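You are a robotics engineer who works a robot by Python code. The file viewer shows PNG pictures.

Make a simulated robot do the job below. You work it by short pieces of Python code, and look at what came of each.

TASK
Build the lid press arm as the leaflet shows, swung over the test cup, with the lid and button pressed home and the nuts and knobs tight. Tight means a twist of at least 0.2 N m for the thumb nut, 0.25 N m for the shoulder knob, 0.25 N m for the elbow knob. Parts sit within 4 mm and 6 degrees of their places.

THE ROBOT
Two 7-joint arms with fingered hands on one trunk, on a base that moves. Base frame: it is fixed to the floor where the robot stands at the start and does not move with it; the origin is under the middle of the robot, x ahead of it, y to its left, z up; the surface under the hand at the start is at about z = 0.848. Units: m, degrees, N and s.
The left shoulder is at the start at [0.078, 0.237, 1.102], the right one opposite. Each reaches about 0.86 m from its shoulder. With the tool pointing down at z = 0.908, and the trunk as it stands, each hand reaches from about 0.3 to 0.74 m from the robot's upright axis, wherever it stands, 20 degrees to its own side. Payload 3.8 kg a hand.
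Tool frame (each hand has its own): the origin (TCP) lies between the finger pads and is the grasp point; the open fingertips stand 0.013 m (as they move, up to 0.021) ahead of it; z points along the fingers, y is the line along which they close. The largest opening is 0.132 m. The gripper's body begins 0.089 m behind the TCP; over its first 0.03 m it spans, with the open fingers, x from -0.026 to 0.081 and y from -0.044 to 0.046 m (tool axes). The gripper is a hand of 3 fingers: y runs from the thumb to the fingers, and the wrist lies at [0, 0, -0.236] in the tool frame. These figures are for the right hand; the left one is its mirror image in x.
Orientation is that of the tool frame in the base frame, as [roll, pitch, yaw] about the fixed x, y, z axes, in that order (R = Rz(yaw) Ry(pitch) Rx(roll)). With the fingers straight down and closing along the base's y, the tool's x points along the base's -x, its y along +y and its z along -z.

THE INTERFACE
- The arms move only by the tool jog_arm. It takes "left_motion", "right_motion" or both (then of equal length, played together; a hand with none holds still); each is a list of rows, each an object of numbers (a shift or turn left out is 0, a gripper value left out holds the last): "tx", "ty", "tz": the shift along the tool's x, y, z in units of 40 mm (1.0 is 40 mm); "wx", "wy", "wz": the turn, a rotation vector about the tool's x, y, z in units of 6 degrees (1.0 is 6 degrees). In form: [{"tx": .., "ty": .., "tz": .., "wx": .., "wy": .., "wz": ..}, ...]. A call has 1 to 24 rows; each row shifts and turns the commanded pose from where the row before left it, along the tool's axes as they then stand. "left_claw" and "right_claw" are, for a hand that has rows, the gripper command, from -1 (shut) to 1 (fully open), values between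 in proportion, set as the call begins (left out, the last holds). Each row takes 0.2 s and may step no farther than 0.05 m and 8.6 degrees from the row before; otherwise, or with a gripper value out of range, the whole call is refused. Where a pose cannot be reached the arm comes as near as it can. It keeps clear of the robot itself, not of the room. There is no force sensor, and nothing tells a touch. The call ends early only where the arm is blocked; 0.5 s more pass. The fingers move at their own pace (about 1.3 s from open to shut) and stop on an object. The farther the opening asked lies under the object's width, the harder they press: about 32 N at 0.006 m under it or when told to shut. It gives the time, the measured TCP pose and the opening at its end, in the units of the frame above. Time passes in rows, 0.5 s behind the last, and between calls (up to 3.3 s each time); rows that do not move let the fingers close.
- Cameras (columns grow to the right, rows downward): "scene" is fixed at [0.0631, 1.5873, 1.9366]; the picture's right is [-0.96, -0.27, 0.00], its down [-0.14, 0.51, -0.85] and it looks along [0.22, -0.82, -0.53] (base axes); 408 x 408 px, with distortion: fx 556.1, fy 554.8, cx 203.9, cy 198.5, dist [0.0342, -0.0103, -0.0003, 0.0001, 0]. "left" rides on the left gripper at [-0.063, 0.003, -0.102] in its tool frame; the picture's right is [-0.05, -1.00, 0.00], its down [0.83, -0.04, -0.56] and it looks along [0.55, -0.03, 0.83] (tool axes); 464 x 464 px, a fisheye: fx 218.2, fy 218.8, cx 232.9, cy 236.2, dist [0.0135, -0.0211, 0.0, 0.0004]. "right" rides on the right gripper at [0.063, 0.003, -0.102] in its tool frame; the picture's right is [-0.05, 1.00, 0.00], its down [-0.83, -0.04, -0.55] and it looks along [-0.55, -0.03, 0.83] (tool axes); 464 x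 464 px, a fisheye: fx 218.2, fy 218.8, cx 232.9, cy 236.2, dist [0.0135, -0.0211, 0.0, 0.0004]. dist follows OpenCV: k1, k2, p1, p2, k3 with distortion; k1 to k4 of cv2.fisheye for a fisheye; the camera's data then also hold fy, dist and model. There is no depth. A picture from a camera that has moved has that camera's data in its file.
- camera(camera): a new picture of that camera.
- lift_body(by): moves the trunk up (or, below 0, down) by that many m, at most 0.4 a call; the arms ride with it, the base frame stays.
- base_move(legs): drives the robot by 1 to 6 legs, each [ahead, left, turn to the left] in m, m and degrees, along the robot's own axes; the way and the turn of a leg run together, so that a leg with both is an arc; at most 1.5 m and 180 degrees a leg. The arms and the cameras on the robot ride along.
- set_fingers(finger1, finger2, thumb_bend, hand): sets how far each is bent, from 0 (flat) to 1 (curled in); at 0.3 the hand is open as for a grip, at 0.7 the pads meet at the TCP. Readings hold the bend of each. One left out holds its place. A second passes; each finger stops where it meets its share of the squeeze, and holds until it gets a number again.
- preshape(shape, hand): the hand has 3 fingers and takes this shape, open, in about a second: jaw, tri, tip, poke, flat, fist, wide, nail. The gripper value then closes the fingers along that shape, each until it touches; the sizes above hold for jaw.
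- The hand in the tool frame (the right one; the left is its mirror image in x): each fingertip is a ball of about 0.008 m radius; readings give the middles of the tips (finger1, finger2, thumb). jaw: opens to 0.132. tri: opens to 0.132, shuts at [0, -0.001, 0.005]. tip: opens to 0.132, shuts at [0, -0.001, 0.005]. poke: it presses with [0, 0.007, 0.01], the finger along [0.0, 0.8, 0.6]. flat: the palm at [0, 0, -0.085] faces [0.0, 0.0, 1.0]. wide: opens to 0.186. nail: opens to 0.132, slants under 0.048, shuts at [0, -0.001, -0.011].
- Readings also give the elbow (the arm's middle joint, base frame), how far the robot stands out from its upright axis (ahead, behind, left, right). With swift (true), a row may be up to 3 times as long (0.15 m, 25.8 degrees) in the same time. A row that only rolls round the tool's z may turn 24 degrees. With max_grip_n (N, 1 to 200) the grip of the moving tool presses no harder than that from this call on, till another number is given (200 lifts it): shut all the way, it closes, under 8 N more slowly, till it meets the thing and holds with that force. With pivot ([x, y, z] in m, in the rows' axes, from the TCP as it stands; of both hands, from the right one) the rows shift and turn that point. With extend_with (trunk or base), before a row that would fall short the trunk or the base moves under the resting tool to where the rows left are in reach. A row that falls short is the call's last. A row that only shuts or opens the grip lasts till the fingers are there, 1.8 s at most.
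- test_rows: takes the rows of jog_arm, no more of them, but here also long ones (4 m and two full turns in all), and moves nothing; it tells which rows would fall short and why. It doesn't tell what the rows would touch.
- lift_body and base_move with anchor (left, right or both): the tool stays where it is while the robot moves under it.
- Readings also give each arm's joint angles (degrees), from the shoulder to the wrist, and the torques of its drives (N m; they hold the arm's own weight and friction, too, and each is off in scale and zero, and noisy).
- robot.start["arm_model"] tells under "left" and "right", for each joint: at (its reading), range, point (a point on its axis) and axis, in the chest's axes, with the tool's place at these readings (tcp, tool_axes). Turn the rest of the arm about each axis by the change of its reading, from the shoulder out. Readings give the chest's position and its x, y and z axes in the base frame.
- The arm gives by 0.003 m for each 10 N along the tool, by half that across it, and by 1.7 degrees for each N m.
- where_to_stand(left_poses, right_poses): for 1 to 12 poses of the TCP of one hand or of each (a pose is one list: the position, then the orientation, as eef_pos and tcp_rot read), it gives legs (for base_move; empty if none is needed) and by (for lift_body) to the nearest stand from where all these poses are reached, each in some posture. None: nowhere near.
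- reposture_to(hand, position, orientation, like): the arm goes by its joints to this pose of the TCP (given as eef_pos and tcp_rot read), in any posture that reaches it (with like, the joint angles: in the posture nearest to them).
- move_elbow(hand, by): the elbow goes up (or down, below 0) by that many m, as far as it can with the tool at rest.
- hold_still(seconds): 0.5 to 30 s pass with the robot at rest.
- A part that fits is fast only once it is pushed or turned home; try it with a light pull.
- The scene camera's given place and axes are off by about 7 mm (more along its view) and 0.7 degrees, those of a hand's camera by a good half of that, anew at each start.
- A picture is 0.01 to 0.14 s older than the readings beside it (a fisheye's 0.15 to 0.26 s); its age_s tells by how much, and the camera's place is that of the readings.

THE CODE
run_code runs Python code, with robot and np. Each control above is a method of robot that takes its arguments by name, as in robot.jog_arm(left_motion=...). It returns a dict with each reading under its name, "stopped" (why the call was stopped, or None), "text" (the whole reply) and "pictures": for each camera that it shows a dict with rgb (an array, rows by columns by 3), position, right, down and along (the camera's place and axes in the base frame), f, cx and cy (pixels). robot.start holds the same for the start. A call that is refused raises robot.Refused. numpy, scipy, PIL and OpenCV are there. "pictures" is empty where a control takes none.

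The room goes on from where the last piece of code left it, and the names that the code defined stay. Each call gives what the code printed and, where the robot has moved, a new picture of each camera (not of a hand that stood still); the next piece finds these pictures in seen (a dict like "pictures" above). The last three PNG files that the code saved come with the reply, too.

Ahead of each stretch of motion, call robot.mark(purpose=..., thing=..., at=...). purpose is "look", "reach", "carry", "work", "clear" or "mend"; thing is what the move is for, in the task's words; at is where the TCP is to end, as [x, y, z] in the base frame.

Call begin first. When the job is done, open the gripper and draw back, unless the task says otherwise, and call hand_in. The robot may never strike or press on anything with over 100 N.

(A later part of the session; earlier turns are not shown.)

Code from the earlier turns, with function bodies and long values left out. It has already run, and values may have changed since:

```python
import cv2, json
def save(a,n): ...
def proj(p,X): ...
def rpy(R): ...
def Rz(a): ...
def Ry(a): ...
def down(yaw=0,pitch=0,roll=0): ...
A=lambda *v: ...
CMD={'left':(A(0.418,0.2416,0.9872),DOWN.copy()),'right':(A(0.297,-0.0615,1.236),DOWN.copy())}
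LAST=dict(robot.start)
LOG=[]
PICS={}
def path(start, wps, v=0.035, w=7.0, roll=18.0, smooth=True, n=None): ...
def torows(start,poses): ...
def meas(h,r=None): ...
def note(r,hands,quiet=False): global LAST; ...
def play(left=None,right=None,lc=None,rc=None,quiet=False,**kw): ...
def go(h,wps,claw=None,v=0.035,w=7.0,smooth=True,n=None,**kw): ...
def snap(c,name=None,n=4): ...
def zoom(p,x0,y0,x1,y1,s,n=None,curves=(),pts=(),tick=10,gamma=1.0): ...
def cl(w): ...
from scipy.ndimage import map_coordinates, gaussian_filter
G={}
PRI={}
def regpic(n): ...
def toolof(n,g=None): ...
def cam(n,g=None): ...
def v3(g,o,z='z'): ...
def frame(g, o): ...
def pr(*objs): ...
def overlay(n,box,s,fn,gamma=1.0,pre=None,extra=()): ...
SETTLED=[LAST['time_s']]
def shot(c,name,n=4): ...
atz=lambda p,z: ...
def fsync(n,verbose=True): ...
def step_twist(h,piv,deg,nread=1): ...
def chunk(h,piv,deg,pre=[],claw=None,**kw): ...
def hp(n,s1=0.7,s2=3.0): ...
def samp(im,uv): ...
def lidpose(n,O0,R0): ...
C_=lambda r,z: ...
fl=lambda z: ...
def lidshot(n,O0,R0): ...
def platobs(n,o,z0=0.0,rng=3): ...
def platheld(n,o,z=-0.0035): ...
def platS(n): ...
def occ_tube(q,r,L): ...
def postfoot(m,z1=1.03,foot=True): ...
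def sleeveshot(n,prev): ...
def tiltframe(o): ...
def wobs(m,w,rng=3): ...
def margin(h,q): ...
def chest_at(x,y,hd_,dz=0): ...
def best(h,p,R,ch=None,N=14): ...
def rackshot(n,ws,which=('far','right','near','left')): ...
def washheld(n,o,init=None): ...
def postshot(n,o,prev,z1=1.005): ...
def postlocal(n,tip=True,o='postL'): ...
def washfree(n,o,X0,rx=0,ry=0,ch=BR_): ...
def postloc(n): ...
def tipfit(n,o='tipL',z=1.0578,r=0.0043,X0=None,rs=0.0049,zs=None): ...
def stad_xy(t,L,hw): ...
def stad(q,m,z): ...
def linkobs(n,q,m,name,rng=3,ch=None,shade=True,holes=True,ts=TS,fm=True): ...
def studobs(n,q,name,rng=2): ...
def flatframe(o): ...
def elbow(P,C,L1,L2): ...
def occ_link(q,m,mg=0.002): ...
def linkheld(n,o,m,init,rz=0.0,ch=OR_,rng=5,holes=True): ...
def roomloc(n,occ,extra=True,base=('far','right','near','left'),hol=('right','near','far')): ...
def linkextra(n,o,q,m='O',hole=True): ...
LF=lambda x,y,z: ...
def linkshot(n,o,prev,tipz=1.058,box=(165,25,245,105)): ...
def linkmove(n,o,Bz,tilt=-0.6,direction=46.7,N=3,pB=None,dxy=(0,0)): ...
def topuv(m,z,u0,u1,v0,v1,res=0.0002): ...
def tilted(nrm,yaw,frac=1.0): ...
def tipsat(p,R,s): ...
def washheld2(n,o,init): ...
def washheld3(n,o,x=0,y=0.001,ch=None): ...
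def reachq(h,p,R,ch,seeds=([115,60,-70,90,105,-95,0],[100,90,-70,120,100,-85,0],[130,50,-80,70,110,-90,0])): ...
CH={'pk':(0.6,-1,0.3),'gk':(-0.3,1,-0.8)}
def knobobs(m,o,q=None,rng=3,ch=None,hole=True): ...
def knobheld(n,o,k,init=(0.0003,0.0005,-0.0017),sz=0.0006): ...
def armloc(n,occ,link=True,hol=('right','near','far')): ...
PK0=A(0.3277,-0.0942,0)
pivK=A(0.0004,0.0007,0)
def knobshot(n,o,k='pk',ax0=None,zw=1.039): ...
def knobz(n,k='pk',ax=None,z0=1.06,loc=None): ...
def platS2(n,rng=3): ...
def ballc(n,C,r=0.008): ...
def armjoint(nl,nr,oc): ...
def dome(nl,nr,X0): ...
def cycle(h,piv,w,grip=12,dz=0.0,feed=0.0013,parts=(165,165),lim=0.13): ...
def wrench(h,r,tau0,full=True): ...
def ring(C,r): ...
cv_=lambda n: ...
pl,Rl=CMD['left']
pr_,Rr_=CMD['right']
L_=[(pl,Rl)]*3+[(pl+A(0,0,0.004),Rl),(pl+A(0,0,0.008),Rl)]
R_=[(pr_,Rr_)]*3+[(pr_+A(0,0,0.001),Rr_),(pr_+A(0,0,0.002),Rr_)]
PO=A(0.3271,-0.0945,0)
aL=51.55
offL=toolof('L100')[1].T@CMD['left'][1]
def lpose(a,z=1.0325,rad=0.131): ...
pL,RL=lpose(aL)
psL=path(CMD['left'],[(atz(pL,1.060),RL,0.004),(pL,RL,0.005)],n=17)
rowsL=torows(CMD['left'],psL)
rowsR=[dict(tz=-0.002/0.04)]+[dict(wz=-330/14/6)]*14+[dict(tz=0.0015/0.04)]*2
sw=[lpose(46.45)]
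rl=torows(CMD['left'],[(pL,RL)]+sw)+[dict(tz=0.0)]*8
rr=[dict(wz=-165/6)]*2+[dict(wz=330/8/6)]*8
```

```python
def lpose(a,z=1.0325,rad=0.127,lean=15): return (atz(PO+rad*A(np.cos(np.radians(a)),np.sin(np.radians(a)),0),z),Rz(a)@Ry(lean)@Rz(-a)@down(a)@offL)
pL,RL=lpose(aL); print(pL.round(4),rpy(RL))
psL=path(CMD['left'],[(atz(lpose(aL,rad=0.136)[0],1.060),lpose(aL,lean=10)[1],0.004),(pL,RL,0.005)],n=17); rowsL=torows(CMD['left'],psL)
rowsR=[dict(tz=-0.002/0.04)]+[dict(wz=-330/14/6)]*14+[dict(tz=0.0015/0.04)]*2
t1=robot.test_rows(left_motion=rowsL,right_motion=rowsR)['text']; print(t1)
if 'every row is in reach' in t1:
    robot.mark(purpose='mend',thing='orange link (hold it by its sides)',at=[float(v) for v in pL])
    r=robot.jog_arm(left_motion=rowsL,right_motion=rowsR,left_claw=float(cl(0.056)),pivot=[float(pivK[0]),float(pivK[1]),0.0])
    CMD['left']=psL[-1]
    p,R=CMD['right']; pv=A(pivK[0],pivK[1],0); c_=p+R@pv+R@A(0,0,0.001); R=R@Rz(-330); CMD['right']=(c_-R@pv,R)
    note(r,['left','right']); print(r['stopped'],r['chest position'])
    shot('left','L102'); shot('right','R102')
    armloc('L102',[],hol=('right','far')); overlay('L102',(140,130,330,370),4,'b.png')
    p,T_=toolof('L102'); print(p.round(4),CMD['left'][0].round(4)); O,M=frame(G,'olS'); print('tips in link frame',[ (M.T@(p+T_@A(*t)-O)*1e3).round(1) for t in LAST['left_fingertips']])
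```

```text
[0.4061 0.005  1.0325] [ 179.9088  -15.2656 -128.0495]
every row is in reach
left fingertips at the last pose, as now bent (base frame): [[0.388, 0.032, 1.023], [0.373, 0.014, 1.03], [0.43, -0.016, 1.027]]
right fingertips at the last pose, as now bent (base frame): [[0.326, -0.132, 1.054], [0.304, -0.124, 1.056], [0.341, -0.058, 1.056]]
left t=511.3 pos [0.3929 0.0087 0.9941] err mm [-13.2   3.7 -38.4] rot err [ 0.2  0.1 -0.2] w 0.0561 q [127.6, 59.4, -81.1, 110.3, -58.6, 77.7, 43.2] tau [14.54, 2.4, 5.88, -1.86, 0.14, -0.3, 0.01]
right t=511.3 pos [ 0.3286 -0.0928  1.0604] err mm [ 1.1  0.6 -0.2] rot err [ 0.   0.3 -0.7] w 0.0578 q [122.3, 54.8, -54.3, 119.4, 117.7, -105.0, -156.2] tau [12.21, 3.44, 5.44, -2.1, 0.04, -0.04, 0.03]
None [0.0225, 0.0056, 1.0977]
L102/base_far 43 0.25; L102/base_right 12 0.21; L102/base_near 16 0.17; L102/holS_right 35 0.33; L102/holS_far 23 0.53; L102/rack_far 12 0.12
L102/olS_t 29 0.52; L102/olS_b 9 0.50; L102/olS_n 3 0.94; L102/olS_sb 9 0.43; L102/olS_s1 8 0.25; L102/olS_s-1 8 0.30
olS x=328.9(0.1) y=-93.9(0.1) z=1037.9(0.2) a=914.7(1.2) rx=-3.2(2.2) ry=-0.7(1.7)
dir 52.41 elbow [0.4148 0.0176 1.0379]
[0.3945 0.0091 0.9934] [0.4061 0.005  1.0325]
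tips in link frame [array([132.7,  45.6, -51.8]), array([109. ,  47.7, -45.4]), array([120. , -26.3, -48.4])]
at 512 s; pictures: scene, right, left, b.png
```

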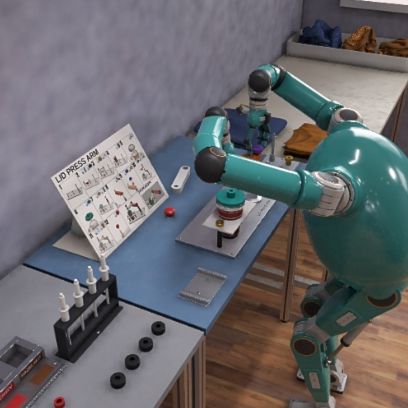

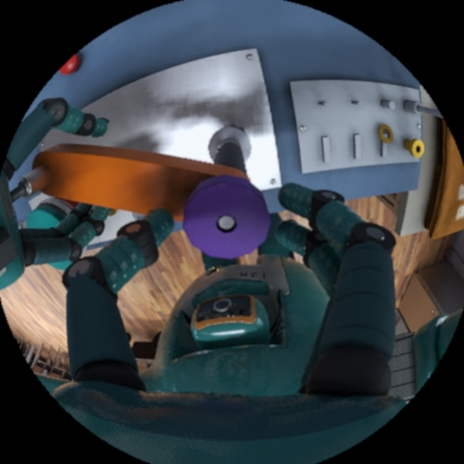

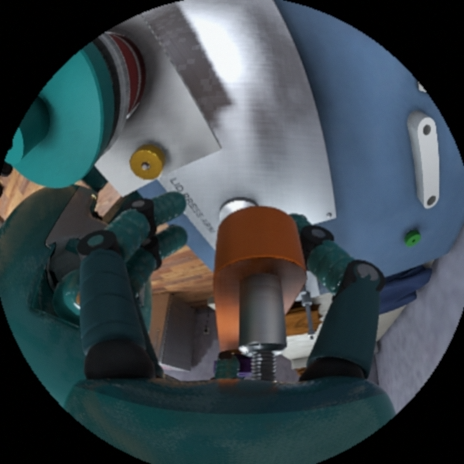

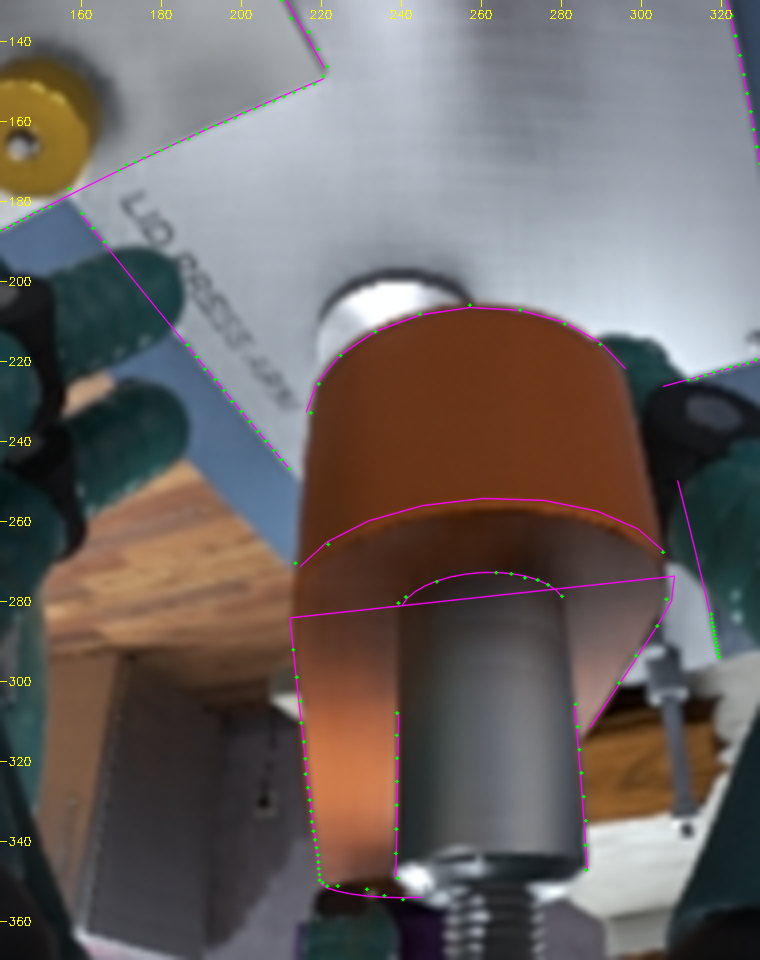

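```python
fsync('L102'); aL=52.2; PO=A(0.3275,-0.0944,0)
pL,RL=lpose(aL); p0=CMD['left'][0]
robot.mark(purpose='mend',thing='orange link (hold it by its sides)',at=[float(v) for v in pL])
yv=A(-np.sin(np.radians(aL)),np.cos(np.radians(aL)),0)
mid=p0+yv*((pL-p0)@yv)+A(0,0,0.008)
r=go('left',[(mid,RL,0.008),(pL,RL,0.012)])
shot('left','L103')
G['olS.a']=np.radians(52.2); armloc('L103',[],hol=('right','far')); overlay('L103',(140,130,330,370),4,'b.png')
p,T_=toolof('L103'); print(p.round(4),CMD['left'][0].round(4)); O,M=frame(G,'olS'); print('tips in link frame',[ (M.T@(p+T_@A(*t)-O)*1e3).round(1) for t in LAST['left_fingertips']])
```

```text
sync L102 true-cmd [-11.52   4.16 -39.11] [-0.01  0.26 -0.43]
left t=513.5 pos [0.4038 0.0056 1.0325] err mm [-1.5 -0.3  0. ] rot err [ 0.2  0.2 -0.4] w 0.0561 q [130.5, 58.4, -78.9, 104.8, -55.3, 82.6, 42.0] tau [15.56, 2.82, 5.8, -2.47, 0.17, -0.1, -0.03]
L103/base_far 45 0.18; L103/base_right 21 0.12; L103/base_near 13 0.39; L103/holS_right 39 0.21; L103/holS_far 27 0.66; L103/rack_far 6 0.12
L103/olS_t 18 0.40; L103/olS_b 10 0.34; L103/olS_n 3 0.93; L103/olS_sb 14 0.27; L103/olS_s1 8 0.34; L103/olS_s-1 8 0.52
olS x=327.8(0.2) y=-94.6(0.2) z=1038.6(0.4) a=913.9(2.2) rx=1.0(2.4) ry=11.5(3.2)
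dir 52.36 elbow [0.4138 0.0169 1.037 ]
[0.4052 0.0055 1.0328] [0.4053 0.0059 1.0325]
tips in link frame [array([137.3,  34.5, -11.7]), array([113.6,  36.4,  -5.6]), array([125.3, -37.5,  -8.1])]
at 514 s; pictures: scene, left, b.png
```

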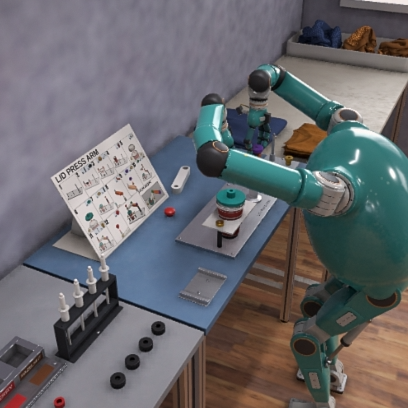

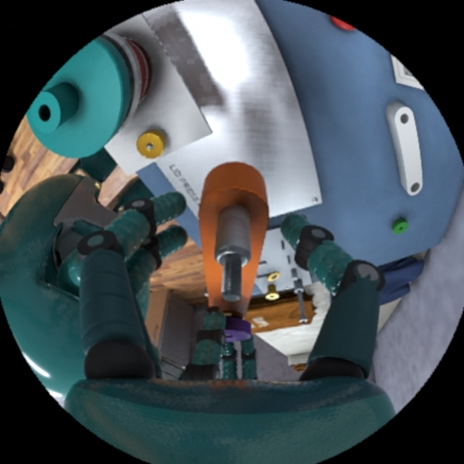

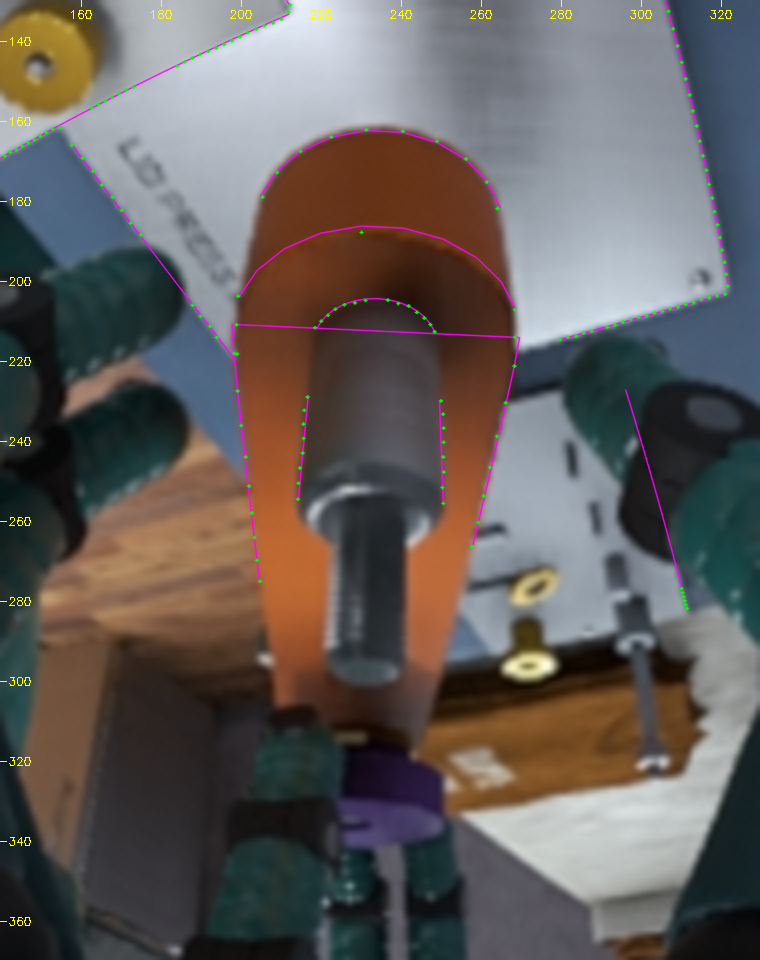

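```python
n='L103'
cv_=[proj(cam(n),ring(atz(PK0,z),0.0236)) for z in (1.0617,1.0497)]+[proj(cam(n),ring(atz(PK0,z),0.0158)) for z in (1.0388,1.0411)]
a=zoom(PICS[n],195,295,265,350,9,None,gamma=0.7); b=zoom(PICS[n],195,295,265,350,9,None,cv_,gamma=0.7); save(np.vstack([a,b]),'a.png')
print(meas('right')[0],rpy(CMD['right'][1]))
```

```text
[ 0.3285 -0.0928  1.0605] [180.       0.     -19.5274]
at 514 s; pictures: a.png
```

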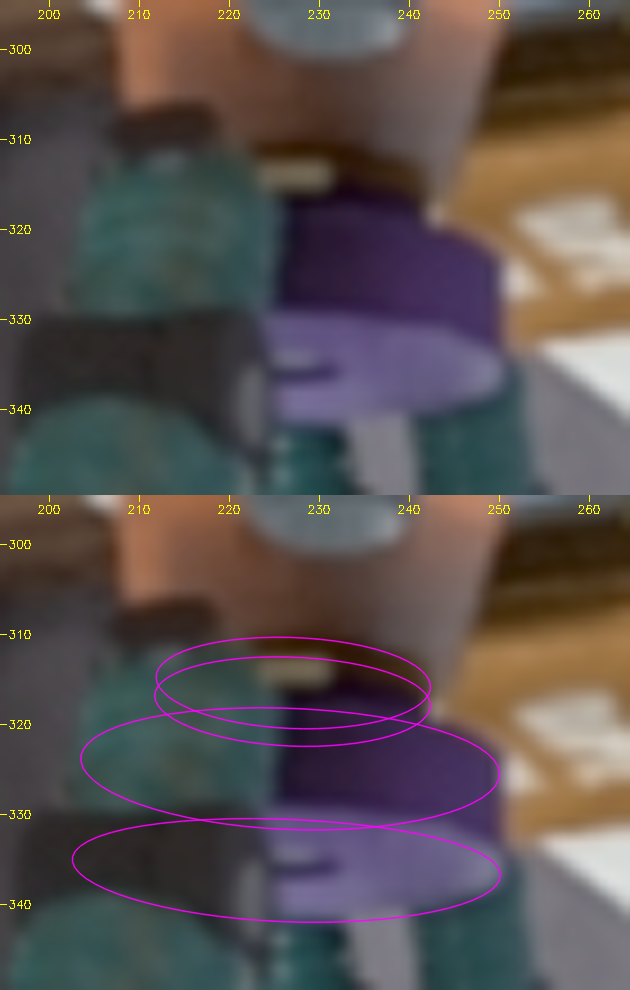

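```python
fsync('L103'); p0,R0=CMD['left']
def swing(pose,d,C=None):
    C=PO if C is None else C; return (atz(C,0)+Rz(d)@(pose[0]-atz(C,0)),Rz(d)@pose[1])
poses=[(p0,R0)]*3+[swing((p0,R0),-5.45*s) for s in (0.15,0.4,0.65,0.88,1.0)]
robot.mark(purpose='work',thing='orange link (swing it to its place and hold it)',at=[float(v) for v in poses[-1][0]])
r=play(left=poses,lc=cl(0.034),max_grip_n=10)
shot('left','L104')
G['olS.a']=np.radians(46.5); PRI['olS.a']=(np.radians(46.5),0.05); armloc('L104',[],hol=('right','far')); overlay('L104',(140,130,330,370),4,'b.png')
p,T_=toolof('L104'); print(p.round(4),CMD['left'][0].round(4)); O,M=frame(G,'olS'); print('tips in link frame',[ (M.T@(p+T_@A(*t)-O)*1e3).round(1) for t in LAST['left_fingertips']],LAST['left_joint torques'])
```

```text
sync L103 true-cmd [-0.15 -0.47  0.26] [ 0.01  0.23 -0.59]
left t=516.8 pos [ 0.4129 -0.0007  1.0367] err mm [-1.4  1.6  3.9] rot err [ 0.2  0.3 -0.5] w 0.034 q [129.8, 55.7, -78.2, 100.5, -55.2, 85.1, 35.6] tau [14.51, 2.87, 5.03, -2.2, 0.07, -0.27, -0.04]
L104/base_far 45 0.16; L104/base_right 21 0.12; L104/base_near 9 0.15; L104/holS_right 36 0.25; L104/holS_far 24 0.63
L104/olS_t 17 0.32; L104/olS_b 10 0.43; L104/olS_n 5 1.33; L104/olS_sb 14 0.42; L104/olS_s1 7 0.39; L104/olS_s-1 8 0.46
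olS x=327.8(0.2) y=-95.0(0.2) z=1037.8(0.4) a=814.6(1.6) rx=1.5(2.6) ry=7.2(3.0)
dir 46.68 elbow [0.4244 0.0075 1.0368]
[ 0.4145 -0.0022  1.034 ] [ 0.4143 -0.0023  1.0328]
tips in link frame [array([137.1,  26.1, -12.4]), array([114. ,  26.5,  -4.9]), array([126.4, -25. ,  -7. ])] [14.85, 3.07, 4.71, -1.16, 0.17, -0.2, 0.01]
at 519 s; pictures: scene, left, b.png
```

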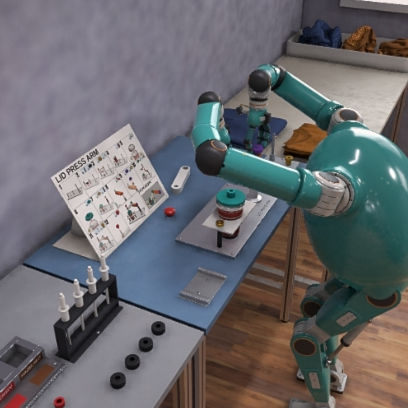

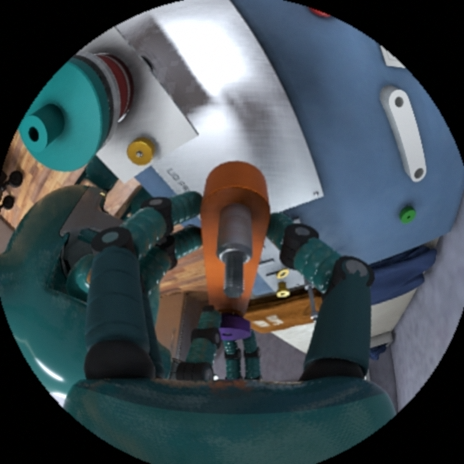

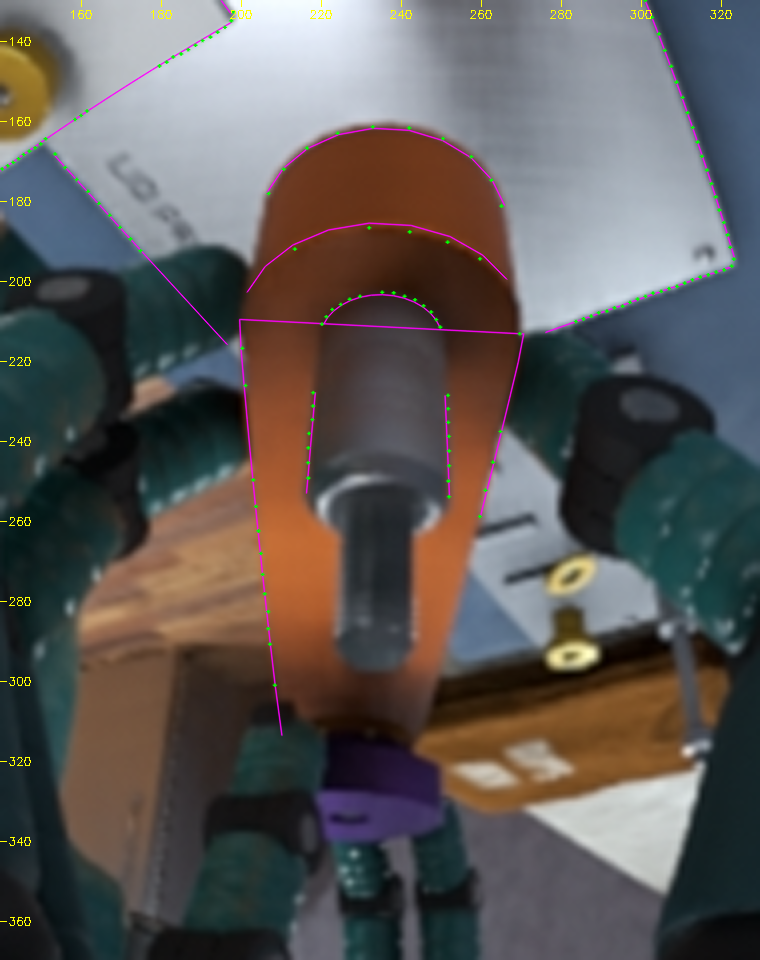

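```python
for r_,c_,_ in LOG[-5:]:
    print('t=%.1f'%r_['time_s'],r_['stopped'],r_['chest position'])
    for h in ('right','left'):
        print('  ',h,np.round((A(*r_[h+'_eef_pos'])-c_[h][0])*1e3,1),r_[h+'_width'],r_[h+'_joint torques'],r_[h+'_fingertips'])
rr=robot.camera(camera='left'); print(rr['text'][:1500])
```

```text
t=512.0 None [0.0224, 0.0056, 1.0977]
   right [ 1.   0.7 -0.1] 0.0578 [12.22, 3.74, 5.6, -2.2, 0.0, -0.07, -0.05] [[0.0113, 0.0375, 0.0061], [-0.0122, 0.037, 0.0052], [-0.0002, -0.0381, 0.0041]]
   left [-13.4   3.6 -38.2] 0.0561 [15.28, 2.24, 5.58, -2.14, 0.16, -0.23, -0.04] [[-0.0121, 0.0347, 0.0045], [0.0124, 0.0365, 0.0047], [0.0001, -0.0374, 0.0037]]
t=513.5 None [0.0224, 0.0056, 1.0977]
   right [ 1.   0.7 -0.1] 0.0578 [11.97, 3.77, 5.63, -2.16, 0.03, -0.11, -0.04] [[0.0113, 0.0375, 0.0061], [-0.0122, 0.037, 0.0052], [-0.0002, -0.0381, 0.0041]]
   left [-1.5 -0.3  0. ] 0.0561 [15.56, 2.82, 5.8, -2.47, 0.17, -0.1, -0.03] [[-0.0121, 0.0347, 0.0045], [0.0124, 0.0365, 0.0047], [0.0001, -0.0374, 0.0037]]
t=514.0 None [0.0224, 0.0056, 1.0977]
   right [ 1.   0.6 -0.1] 0.0578 [12.02, 3.68, 5.62, -2.34, 0.0, -0.09, -0.03] [[0.0113, 0.0375, 0.0061], [-0.0122, 0.037, 0.0052], [-0.0002, -0.0381, 0.0041]]
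   left [-1.6 -0.2  0.1] 0.0561 [14.96, 2.72, 5.42, -1.65, 0.1, -0.26, -0.01] [[-0.0121, 0.0347, 0.0045], [0.0124, 0.0365, 0.0047], [0.0001, -0.0374, 0.0037]]
t=516.8 None [0.0223, 0.0057, 1.0977]
   right [ 1.   0.7 -0. ] 0.0578 [12.2, 3.65, 5.52, -2.08, 0.02, -0.07, -0.03] [[0.0113, 0.0375, 0.0061], [-0.0122, 0.037, 0.0052], [-0.0002, -0.0381, 0.0041]]
   left [-1.4  1.6  3.9] 0.034 [14.51, 2.87, 5.03, -2.2, 0.07, -0.27, -0.04] [[-0.0123, 0.0256, 0.0066], [0.0115, 0.0248, 0.0055], [-0.0005, -0.0255, 0.004]]
t=517.5 None [0.0223, 0.0057, 1.0977]
   right [ 1.   0.7 -0.1] 0.0578 [11.84, 3.91, 5.55, -2.15, 0.02, -0.09, -0.02] [[0.0113, 0.0375, 0.0061], [-0.0122, 0.037, 0.0052], [-0.0002, -0.0381, 0.0041]]
   left [-1.1  1.5  4.1] 0.034 [14.85, 3.07, 4.71, -1.16, 0.17, -0.2, 0.01] [[-0.0123, 0.0256, 0.0066], [0.012, 0.026, 0.0053], [-0.0005, -0.0255, 0.004]]
taken
at 523 s; pictures: none, as the robot has not moved
```

```python
a=snap('left','L105a',4); r=robot.hold_still(seconds=0.5); note(r,[],True); SETTLED[0]=r['time_s']; b=snap('left','L105',4)
for h in ('right','left'): print(h,np.round((meas(h)[0]-CMD[h][0])*1e3,1),LAST[h+'_joint torques'],LAST[h+'_fingertips'],LAST[h+'_joint angles'])
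d=lambda x,y:np.clip(128+3*(x['rgb'].astype(float)-y['rgb']*(x['rgb'].mean()/y['rgb'].mean())),0,255).astype(np.uint8)
save(cv2.resize(np.hstack([d(a,b),d(PICS['L104'],b)]),None,fx=1.6,fy=1.6),'a.png')
zoom(b,195,295,265,350,9,'b.png',gamma=0.7)
```

```text
right [ 1.   0.7 -0.1] [11.89, 3.63, 5.72, -2.11, 0.02, -0.11, -0.04] [[0.0113, 0.0375, 0.0061], [-0.0122, 0.037, 0.0052], [-0.0002, -0.0381, 0.0041]] [122.3, 54.8, -54.3, 119.3, 117.7, -105.0, -156.1]
left [-1.1  1.6  4.1] [14.69, 2.63, 5.01, -1.48, 0.23, -0.21, 0.01] [[-0.0123, 0.0256, 0.0066], [0.012, 0.026, 0.0053], [-0.0005, -0.0255, 0.004]] [129.8, 55.7, -78.2, 100.6, -55.2, 85.1, 35.7]
at 529 s; pictures: scene, a.png, b.png
```

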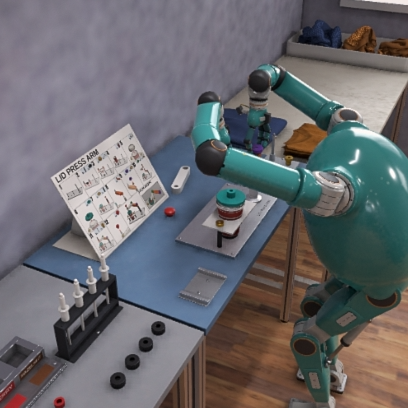

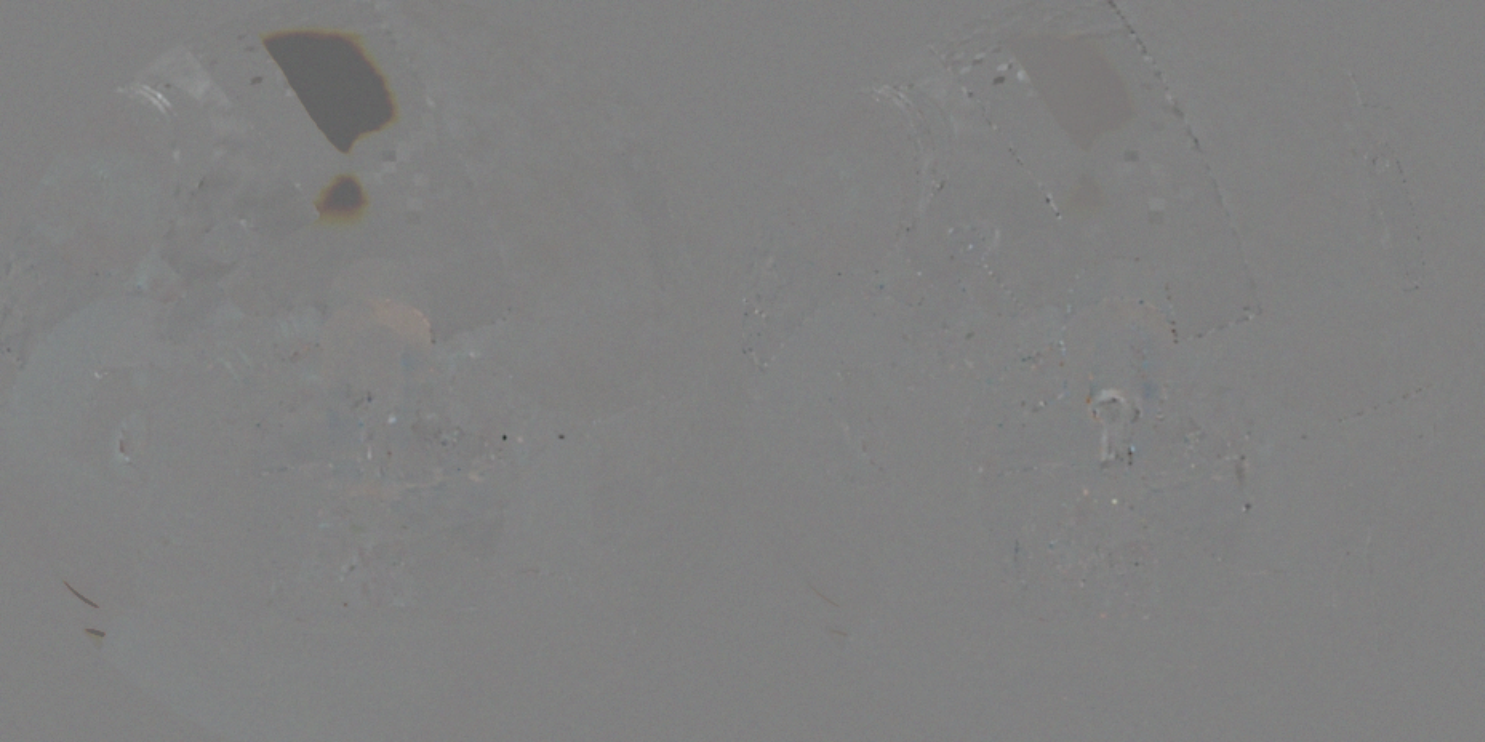

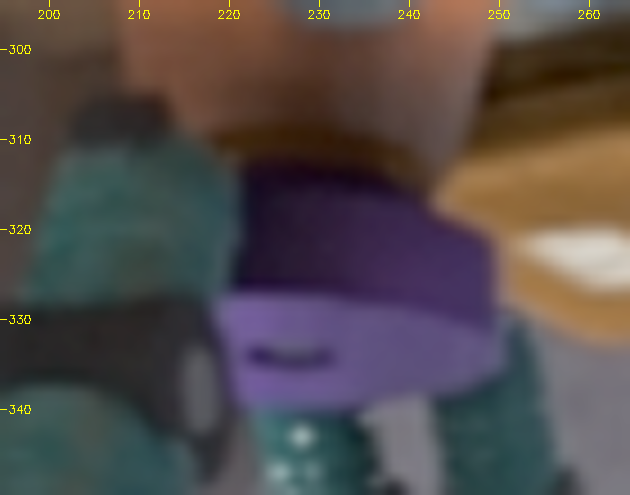

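```python
G['olS.a']=np.radians(46.7)
knobz('R106',z0=1.0615); print(pivK, CMD['right'][0], v3(G,'kz106'))
print([ (n,v3(G,'kz'+n[1:]).round(4)) for n in ('R90','R91','R92','R97','R101') if 'kz'+n[1:]+'.x' in G])
```

```text
R106 tcp [ 0.3277 -0.0937  1.0613] true-cmd [ 0.2 -0.4  0.7] knob top 1.0617 in tool [-0.4  0.2 -0.3] link dir 46.91 [11.89, 3.63, 5.72, -2.11, 0.02, -0.11, -0.04]
[0.0004 0.0007 0.    ] [ 0.3275 -0.0934  1.0606] [ 0.3273 -0.0938  1.0617]
[('R91', array([ 0.3287, -0.0933,  1.068 ])), ('R92', array([ 0.3282, -0.0942,  1.0643])), ('R97', array([ 0.3279, -0.0936,  1.063 ])), ('R101', array([ 0.3277, -0.0941,  1.0617]))]
at 534 s; pictures: a.png
```

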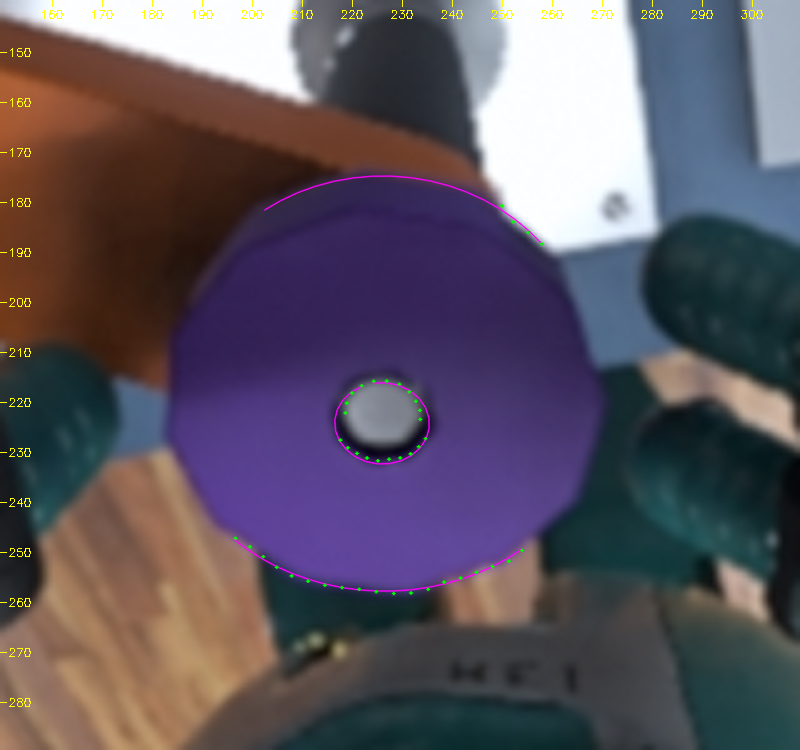

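```python
def thirds(h,piv,w,grip=12,parts=(110,110,110),dz0=0.0,feed=0.0006,lim=0.13,first=True):
    for i,d in enumerate(parts):
        pre=([dict(tz=dz0/0.04),dict(tz=0.0)] if (i==0 and first) else [dict(tz=feed/0.04)] if feed else [])
        r=chunk(h,piv,d,pre,cl(w) if (i==0 and first) else None,**(dict(max_grip_n=grip) if i==0 else {}))
        o='left' if h=='right' else 'right'; print('    tips',r[h+'_fingertips'],'other',r[o+'_width'],r[o+'_joint torques'])
        if r['stopped'] or abs(r[h+'_joint torques'][6])>lim or max(abs(v) for v in r[h+'_joint torques'][4:6])>0.8: return True
    return False
robot.mark(purpose='work',thing='purple shoulder knob (screw it down)',at=[float(v) for v in CMD['right'][0]-A(0,0,0.002)])
hit=thirds('right',pivK,0.0385,dz0=0.001,feed=0.0004)
print(hit); knobz('R107',z0=1.0605)
```

```text
chunk 110 t=535.8 tau [0.45, 0.24, 0.19] w 0.0357 err [ 0.4 -0.4  1.1] rot [-0.2  0.1 -0.2] q7 -53.4
    tips [[0.0118, 0.0245, 0.0051], [-0.0118, 0.0267, 0.0046], [0.0, -0.0271, 0.0034]] other 0.034 [15.24, 2.03, 5.13, -1.33, 0.21, -0.31, 0.1]
True
R107 tcp [ 0.3285 -0.0944  1.0623] true-cmd [ 0.1 -0.1  2.7] knob top 1.0633 in tool [ 0.5  0.1 -1. ] link dir 46.83 [10.19, 2.24, 4.84, -2.5, 0.1, 0.29, 0.09]
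at 538 s; pictures: scene, right, a.png
```

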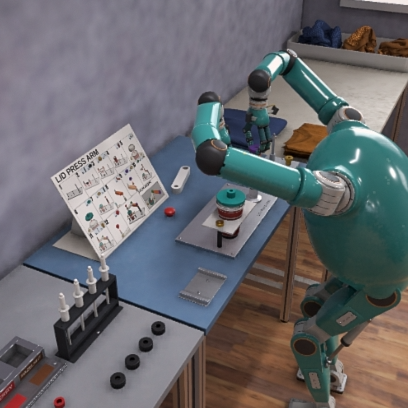

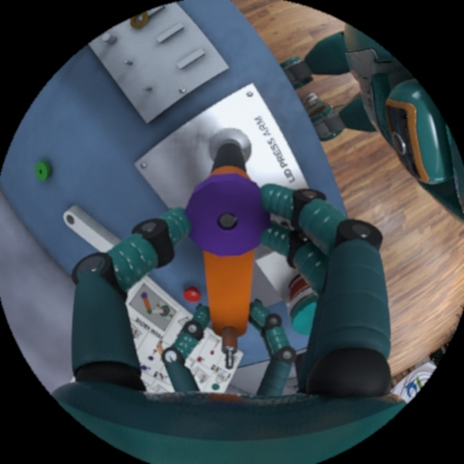

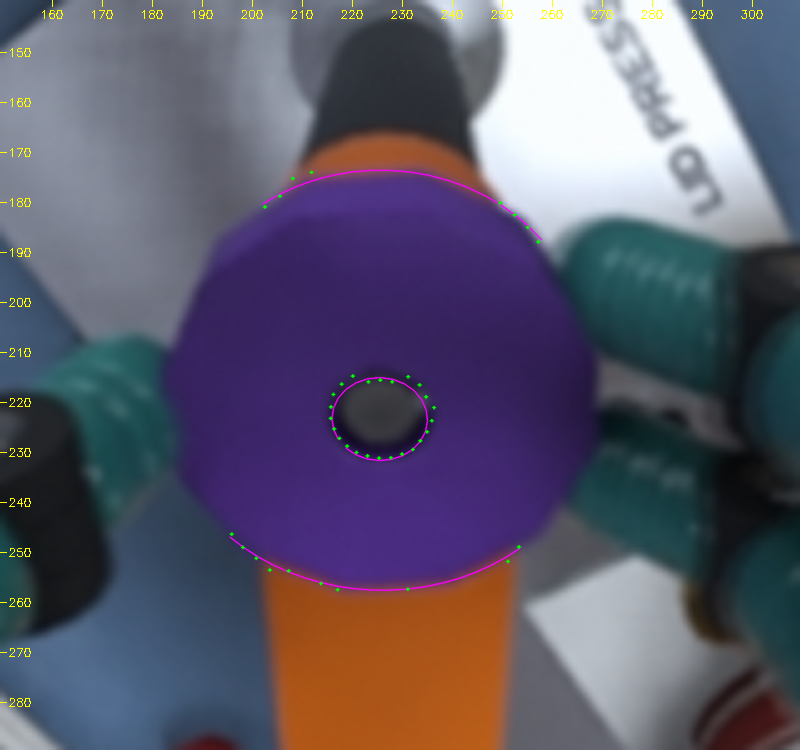

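```python
for i in range(2):
    r=robot.hold_still(seconds=0.5); note(r,[],True); SETTLED[0]=r['time_s']
for r_,c_,_ in LOG[-4:]:
    print('t=%.1f'%r_['time_s'],r_['stopped'],r_['chest position'])
    for h in ('right','left'):
        print('  ',h,np.round((A(*r_[h+'_eef_pos'])-c_[h][0])*1e3,1),r_[h+'_width'],r_[h+'_joint torques'],r_[h+'_fingertips'],r_[h+'_joint angles'][6])
ims=[robot.camera(camera='right')['pictures']['right'] for i in range(2)]
save(np.hstack([zoom(q,150,160,310,280,4) for q in ims]),'a.png')
shot('left','L108'); zoom(PICS['L108'],185,285,275,355,9,'b.png',gamma=0.7)
```

```text
t=535.8 None [0.021, 0.0046, 1.1004]
   right [ 0.4 -0.4  1.1] 0.0357 [9.23, 1.53, 3.96, -1.7, 0.45, 0.24, 0.19] [[0.0118, 0.0245, 0.0051], [-0.0118, 0.0267, 0.0046], [0.0, -0.0271, 0.0034]] -53.4
   left [-1.2  1.2  3.9] 0.034 [15.24, 2.03, 5.13, -1.33, 0.21, -0.31, 0.1] [[-0.0123, 0.0256, 0.0066], [0.012, 0.026, 0.0053], [-0.0005, -0.0255, 0.004]] 35.5
t=536.5 None [0.0212, 0.0049, 1.1004]
   right [ 0.5 -1.2  1.6] 0.0358 [10.19, 2.24, 4.84, -2.5, 0.1, 0.29, 0.09] [[0.0118, 0.0263, 0.0051], [-0.0123, 0.0256, 0.006], [0.0, -0.0284, 0.0034]] -53.3
   left [-1.3  1.3  4.1] 0.034 [15.37, 2.69, 4.85, -1.23, 0.18, -0.26, -0.03] [[-0.0123, 0.0256, 0.0066], [0.012, 0.026, 0.0053], [-0.0005, -0.0255, 0.004]] 35.5
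t=542.1 None [0.021, 0.005, 1.1005]
   right [-0.3 -0.3  2.8] 0.0384 [9.57, 1.79, 4.28, -2.01, 0.39, 0.5, 0.16] [[0.0116, 0.027, 0.0052], [-0.0116, 0.0246, 0.0041], [-0.0004, -0.0271, 0.004]] -53.4
   left [-1.6  1.5  4. ] 0.034 [14.62, 2.78, 5.29, -1.41, 0.14, -0.26, -0.07] [[-0.0123, 0.0256, 0.0066], [0.012, 0.026, 0.0053], [-0.0005, -0.0255, 0.004]] 35.6
t=542.8 None [0.0212, 0.0049, 1.1004]
   right [ 0.1 -0.8  1.4] 0.0359 [9.74, 1.88, 4.4, -2.24, 0.14, 0.34, 0.11] [[0.0116, 0.027, 0.0052], [-0.0114, 0.0258, 0.0047], [-0.0002, -0.0289, 0.004]] -53.4
   left [-1.4  1.4  3.7] 0.034 [14.47, 2.76, 5.33, -1.75, 0.16, -0.24, -0.01] [[-0.0123, 0.0256, 0.0066], [0.012, 0.026, 0.0053], [-0.0005, -0.0255, 0.004]] 35.6
at 545 s; pictures: scene, a.png, b.png
```

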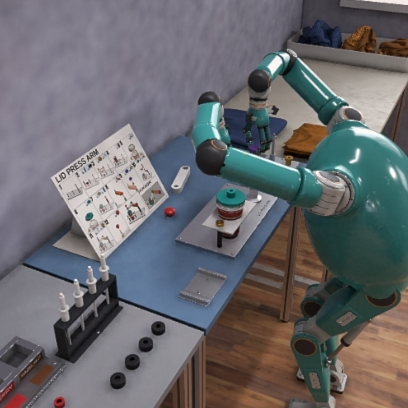

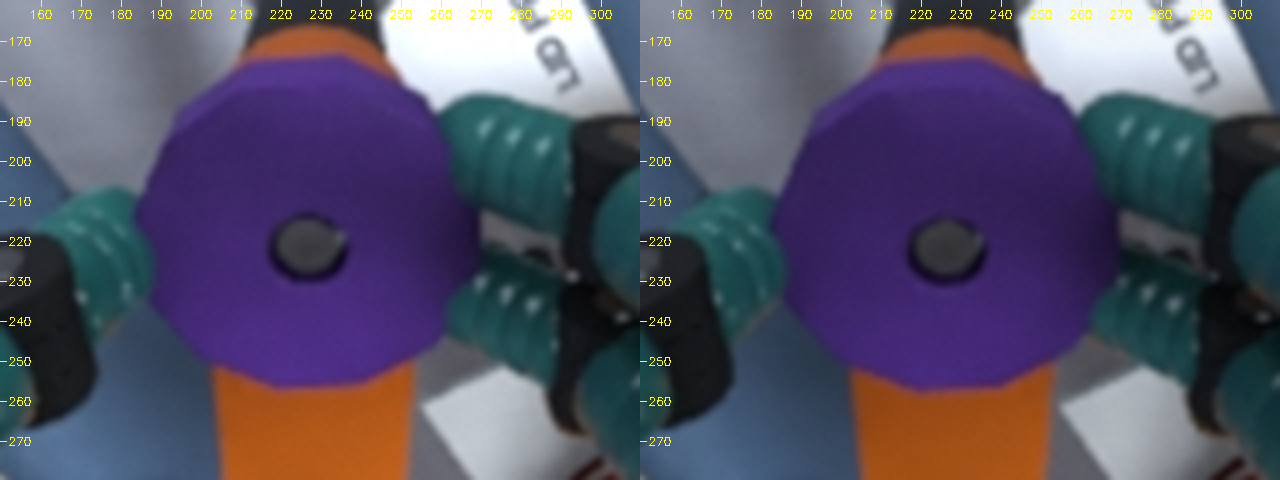

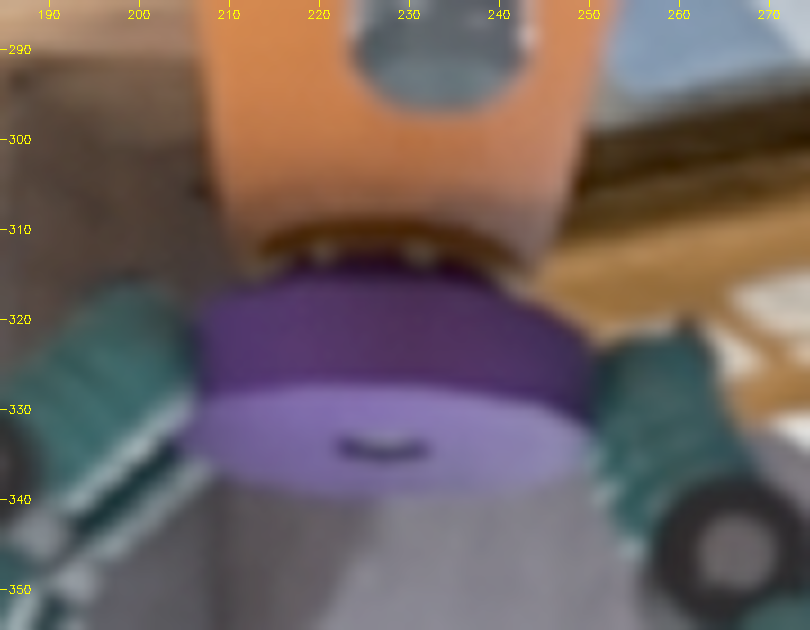

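```python
robot.mark(purpose='work',thing='purple shoulder knob (tighten)',at=[float(v) for v in CMD['right'][0]])
for i in range(3):
    t_=step_twist('right',pivK,15); print('    tips',LAST['right_fingertips'],'left',LAST['left_joint torques'])
    if t_[2]>0.24 or max(abs(t_[:2]))>0.9: break
q=robot.camera(camera='right')['pictures']['right']; zoom(q,150,160,310,280,5,'a.png')
```

```text
twist 15 tau [ 1.32 -1.66  0.35] [0.35 0.35] w 0.0364 err [3.3 2.6 1.2] rot [-0.1  0.2  0. ]
    tips [[0.0117, 0.0283, 0.0064], [-0.0123, 0.026, 0.0059], [0.0001, -0.0285, 0.0052]] left [14.62, 2.52, 5.01, -1.41, 0.09, -0.11, 0.01]
at 547 s; pictures: scene, right, a.png
```

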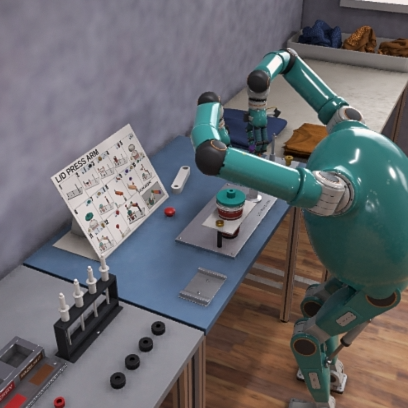

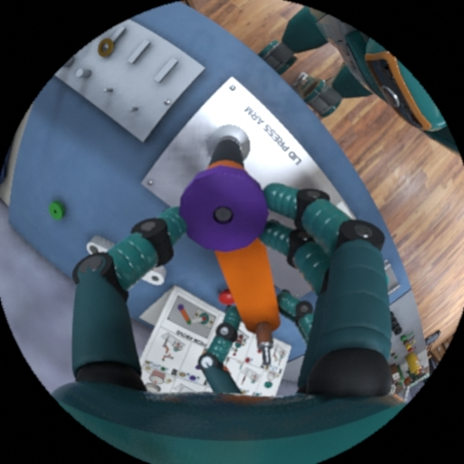

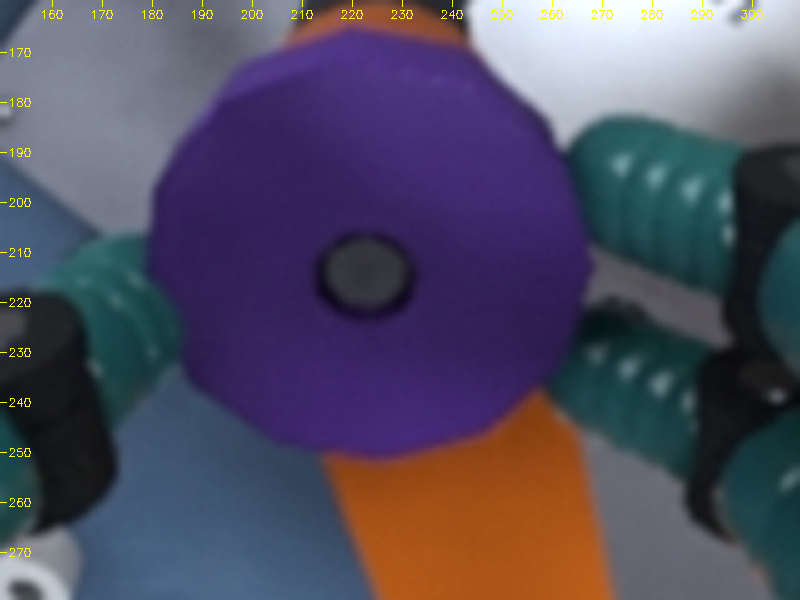

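```python
def polyang(p,C,r,N=12,ch=None,show=None,sector=(100,260)):
    # angle of the polygon's corners on the far (top edge) side, world frame
    c=p['position']; a0=np.degrees(np.arctan2(c[1]-C[1],c[0]-C[0])); an=np.radians(a0+np.arange(sector[0],sector[1],1.0)); rr=np.arange(r-0.004,r+0.004,0.00005)
    X=C+np.stack([np.outer(np.cos(an),rr),np.outer(np.sin(an),rr),np.zeros((len(an),len(rr)))],-1); uv=proj(p,X)
    im=cv2.GaussianBlur(p['rgb'].astype(np.float32),(0,0),0.6); s=np.stack([map_coordinates(im[...,k],[uv[...,1],uv[...,0]],order=3) for k in range(3)],-1)
    v=s@np.array(ch,float); g=-(v[:,10:]-v[:,:-10]); e=rr[5:-5][g.argmax(1)]
    B=np.c_[np.ones(len(an)),np.cos(an),np.sin(an),np.cos(2*an),np.sin(2*an),np.cos(N*an),np.sin(N*an)]; w=np.ones(len(an))
    for i in range(5):
        x=np.linalg.lstsq(B*w[:,None],e*w,rcond=None)[0]; res=e-B@x; w=1/np.sqrt(1+(res/0.00015)**2)
    return np.degrees(np.arctan2(x[6],x[5]))/N%(360/N),np.hypot(x[5],x[6])*1e3,np.median(np.abs(res))*1e3
snap('right','R109',4); regpic('R109'); PICS['R109']['tips']=LAST['right_fingertips']
for n in ('R92','R97','R99','R101','R106','R107','R109'):
    c=cam(n); print(n,np.round(polyang(c,atz(PK0,1.0615),0.0233,ch=CH['pk'],sector=(115,245)),2),'yaw %.1f'%rpy(toolof(n)[1])[2])
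for q in ims: print(np.round(polyang(q,atz(PK0,1.0615),0.0233,ch=CH['pk'],sector=(115,245)),2))
zoom(PICS['R109'],150,160,310,280,5,'a.png')
```

```text
R92 [5.75 0.33 0.08] yaw 9.9
R97 [3.84 0.3  0.08] yaw 9.9
R99 [10.72  0.24  0.07] yaw 9.5
R101 [10.64  0.28  0.08] yaw 9.8
R106 [11.68  0.33  0.06] yaw -20.3
R107 [7.12 0.28 0.09] yaw -129.9
R109 [8.41 0.28 0.09] yaw -144.4
[21.55  0.18  0.11]
[26.59  0.15  0.16]
at 552 s; pictures: a.png
```

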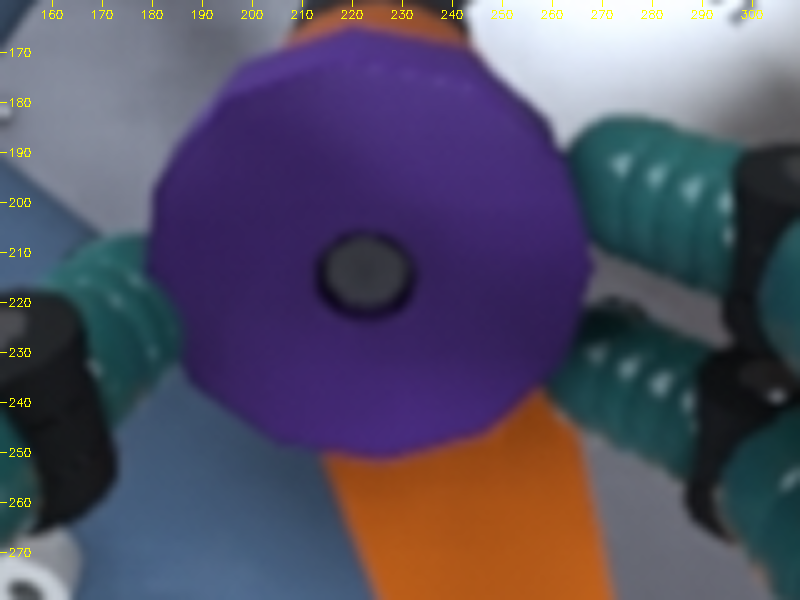

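```python
snap('left','L109',4); regpic('L109')
save(np.vstack([np.hstack([zoom(PICS[n],195,295,265,350,8,None,gamma=0.7) for n in ns]) for ns in (('L103','L105'),('L108','L109'))]),'a.png')
save(np.hstack([zoom(PICS[n],205,200,245,240,10,None,gamma=0.6) for n in ('R97','R106','R109')]),'b.png')
r=robot.hold_still(seconds=0.5); note(r,[],True); SETTLED[0]=r['time_s']
for h in ('right','left'): print(h,np.round((meas(h)[0]-CMD[h][0])*1e3,1),LAST[h+'_width'],LAST[h+'_joint torques'],LAST[h+'_fingertips'])
```

```text
right [3.3 2.6 1.2] 0.0366 [9.36, 3.36, 3.44, -0.62, 1.39, -1.74, 0.37] [[0.0117, 0.0283, 0.0064], [-0.0123, 0.026, 0.0059], [0.0001, -0.0285, 0.0052]]
left [-1.   0.2  1.6] 0.034 [14.6, 2.92, 5.01, -1.58, 0.16, -0.15, -0.03] [[-0.0123, 0.0256, 0.0066], [0.012, 0.026, 0.0053], [-0.0005, -0.0255, 0.004]]
at 558 s; pictures: scene, a.png, b.png
```

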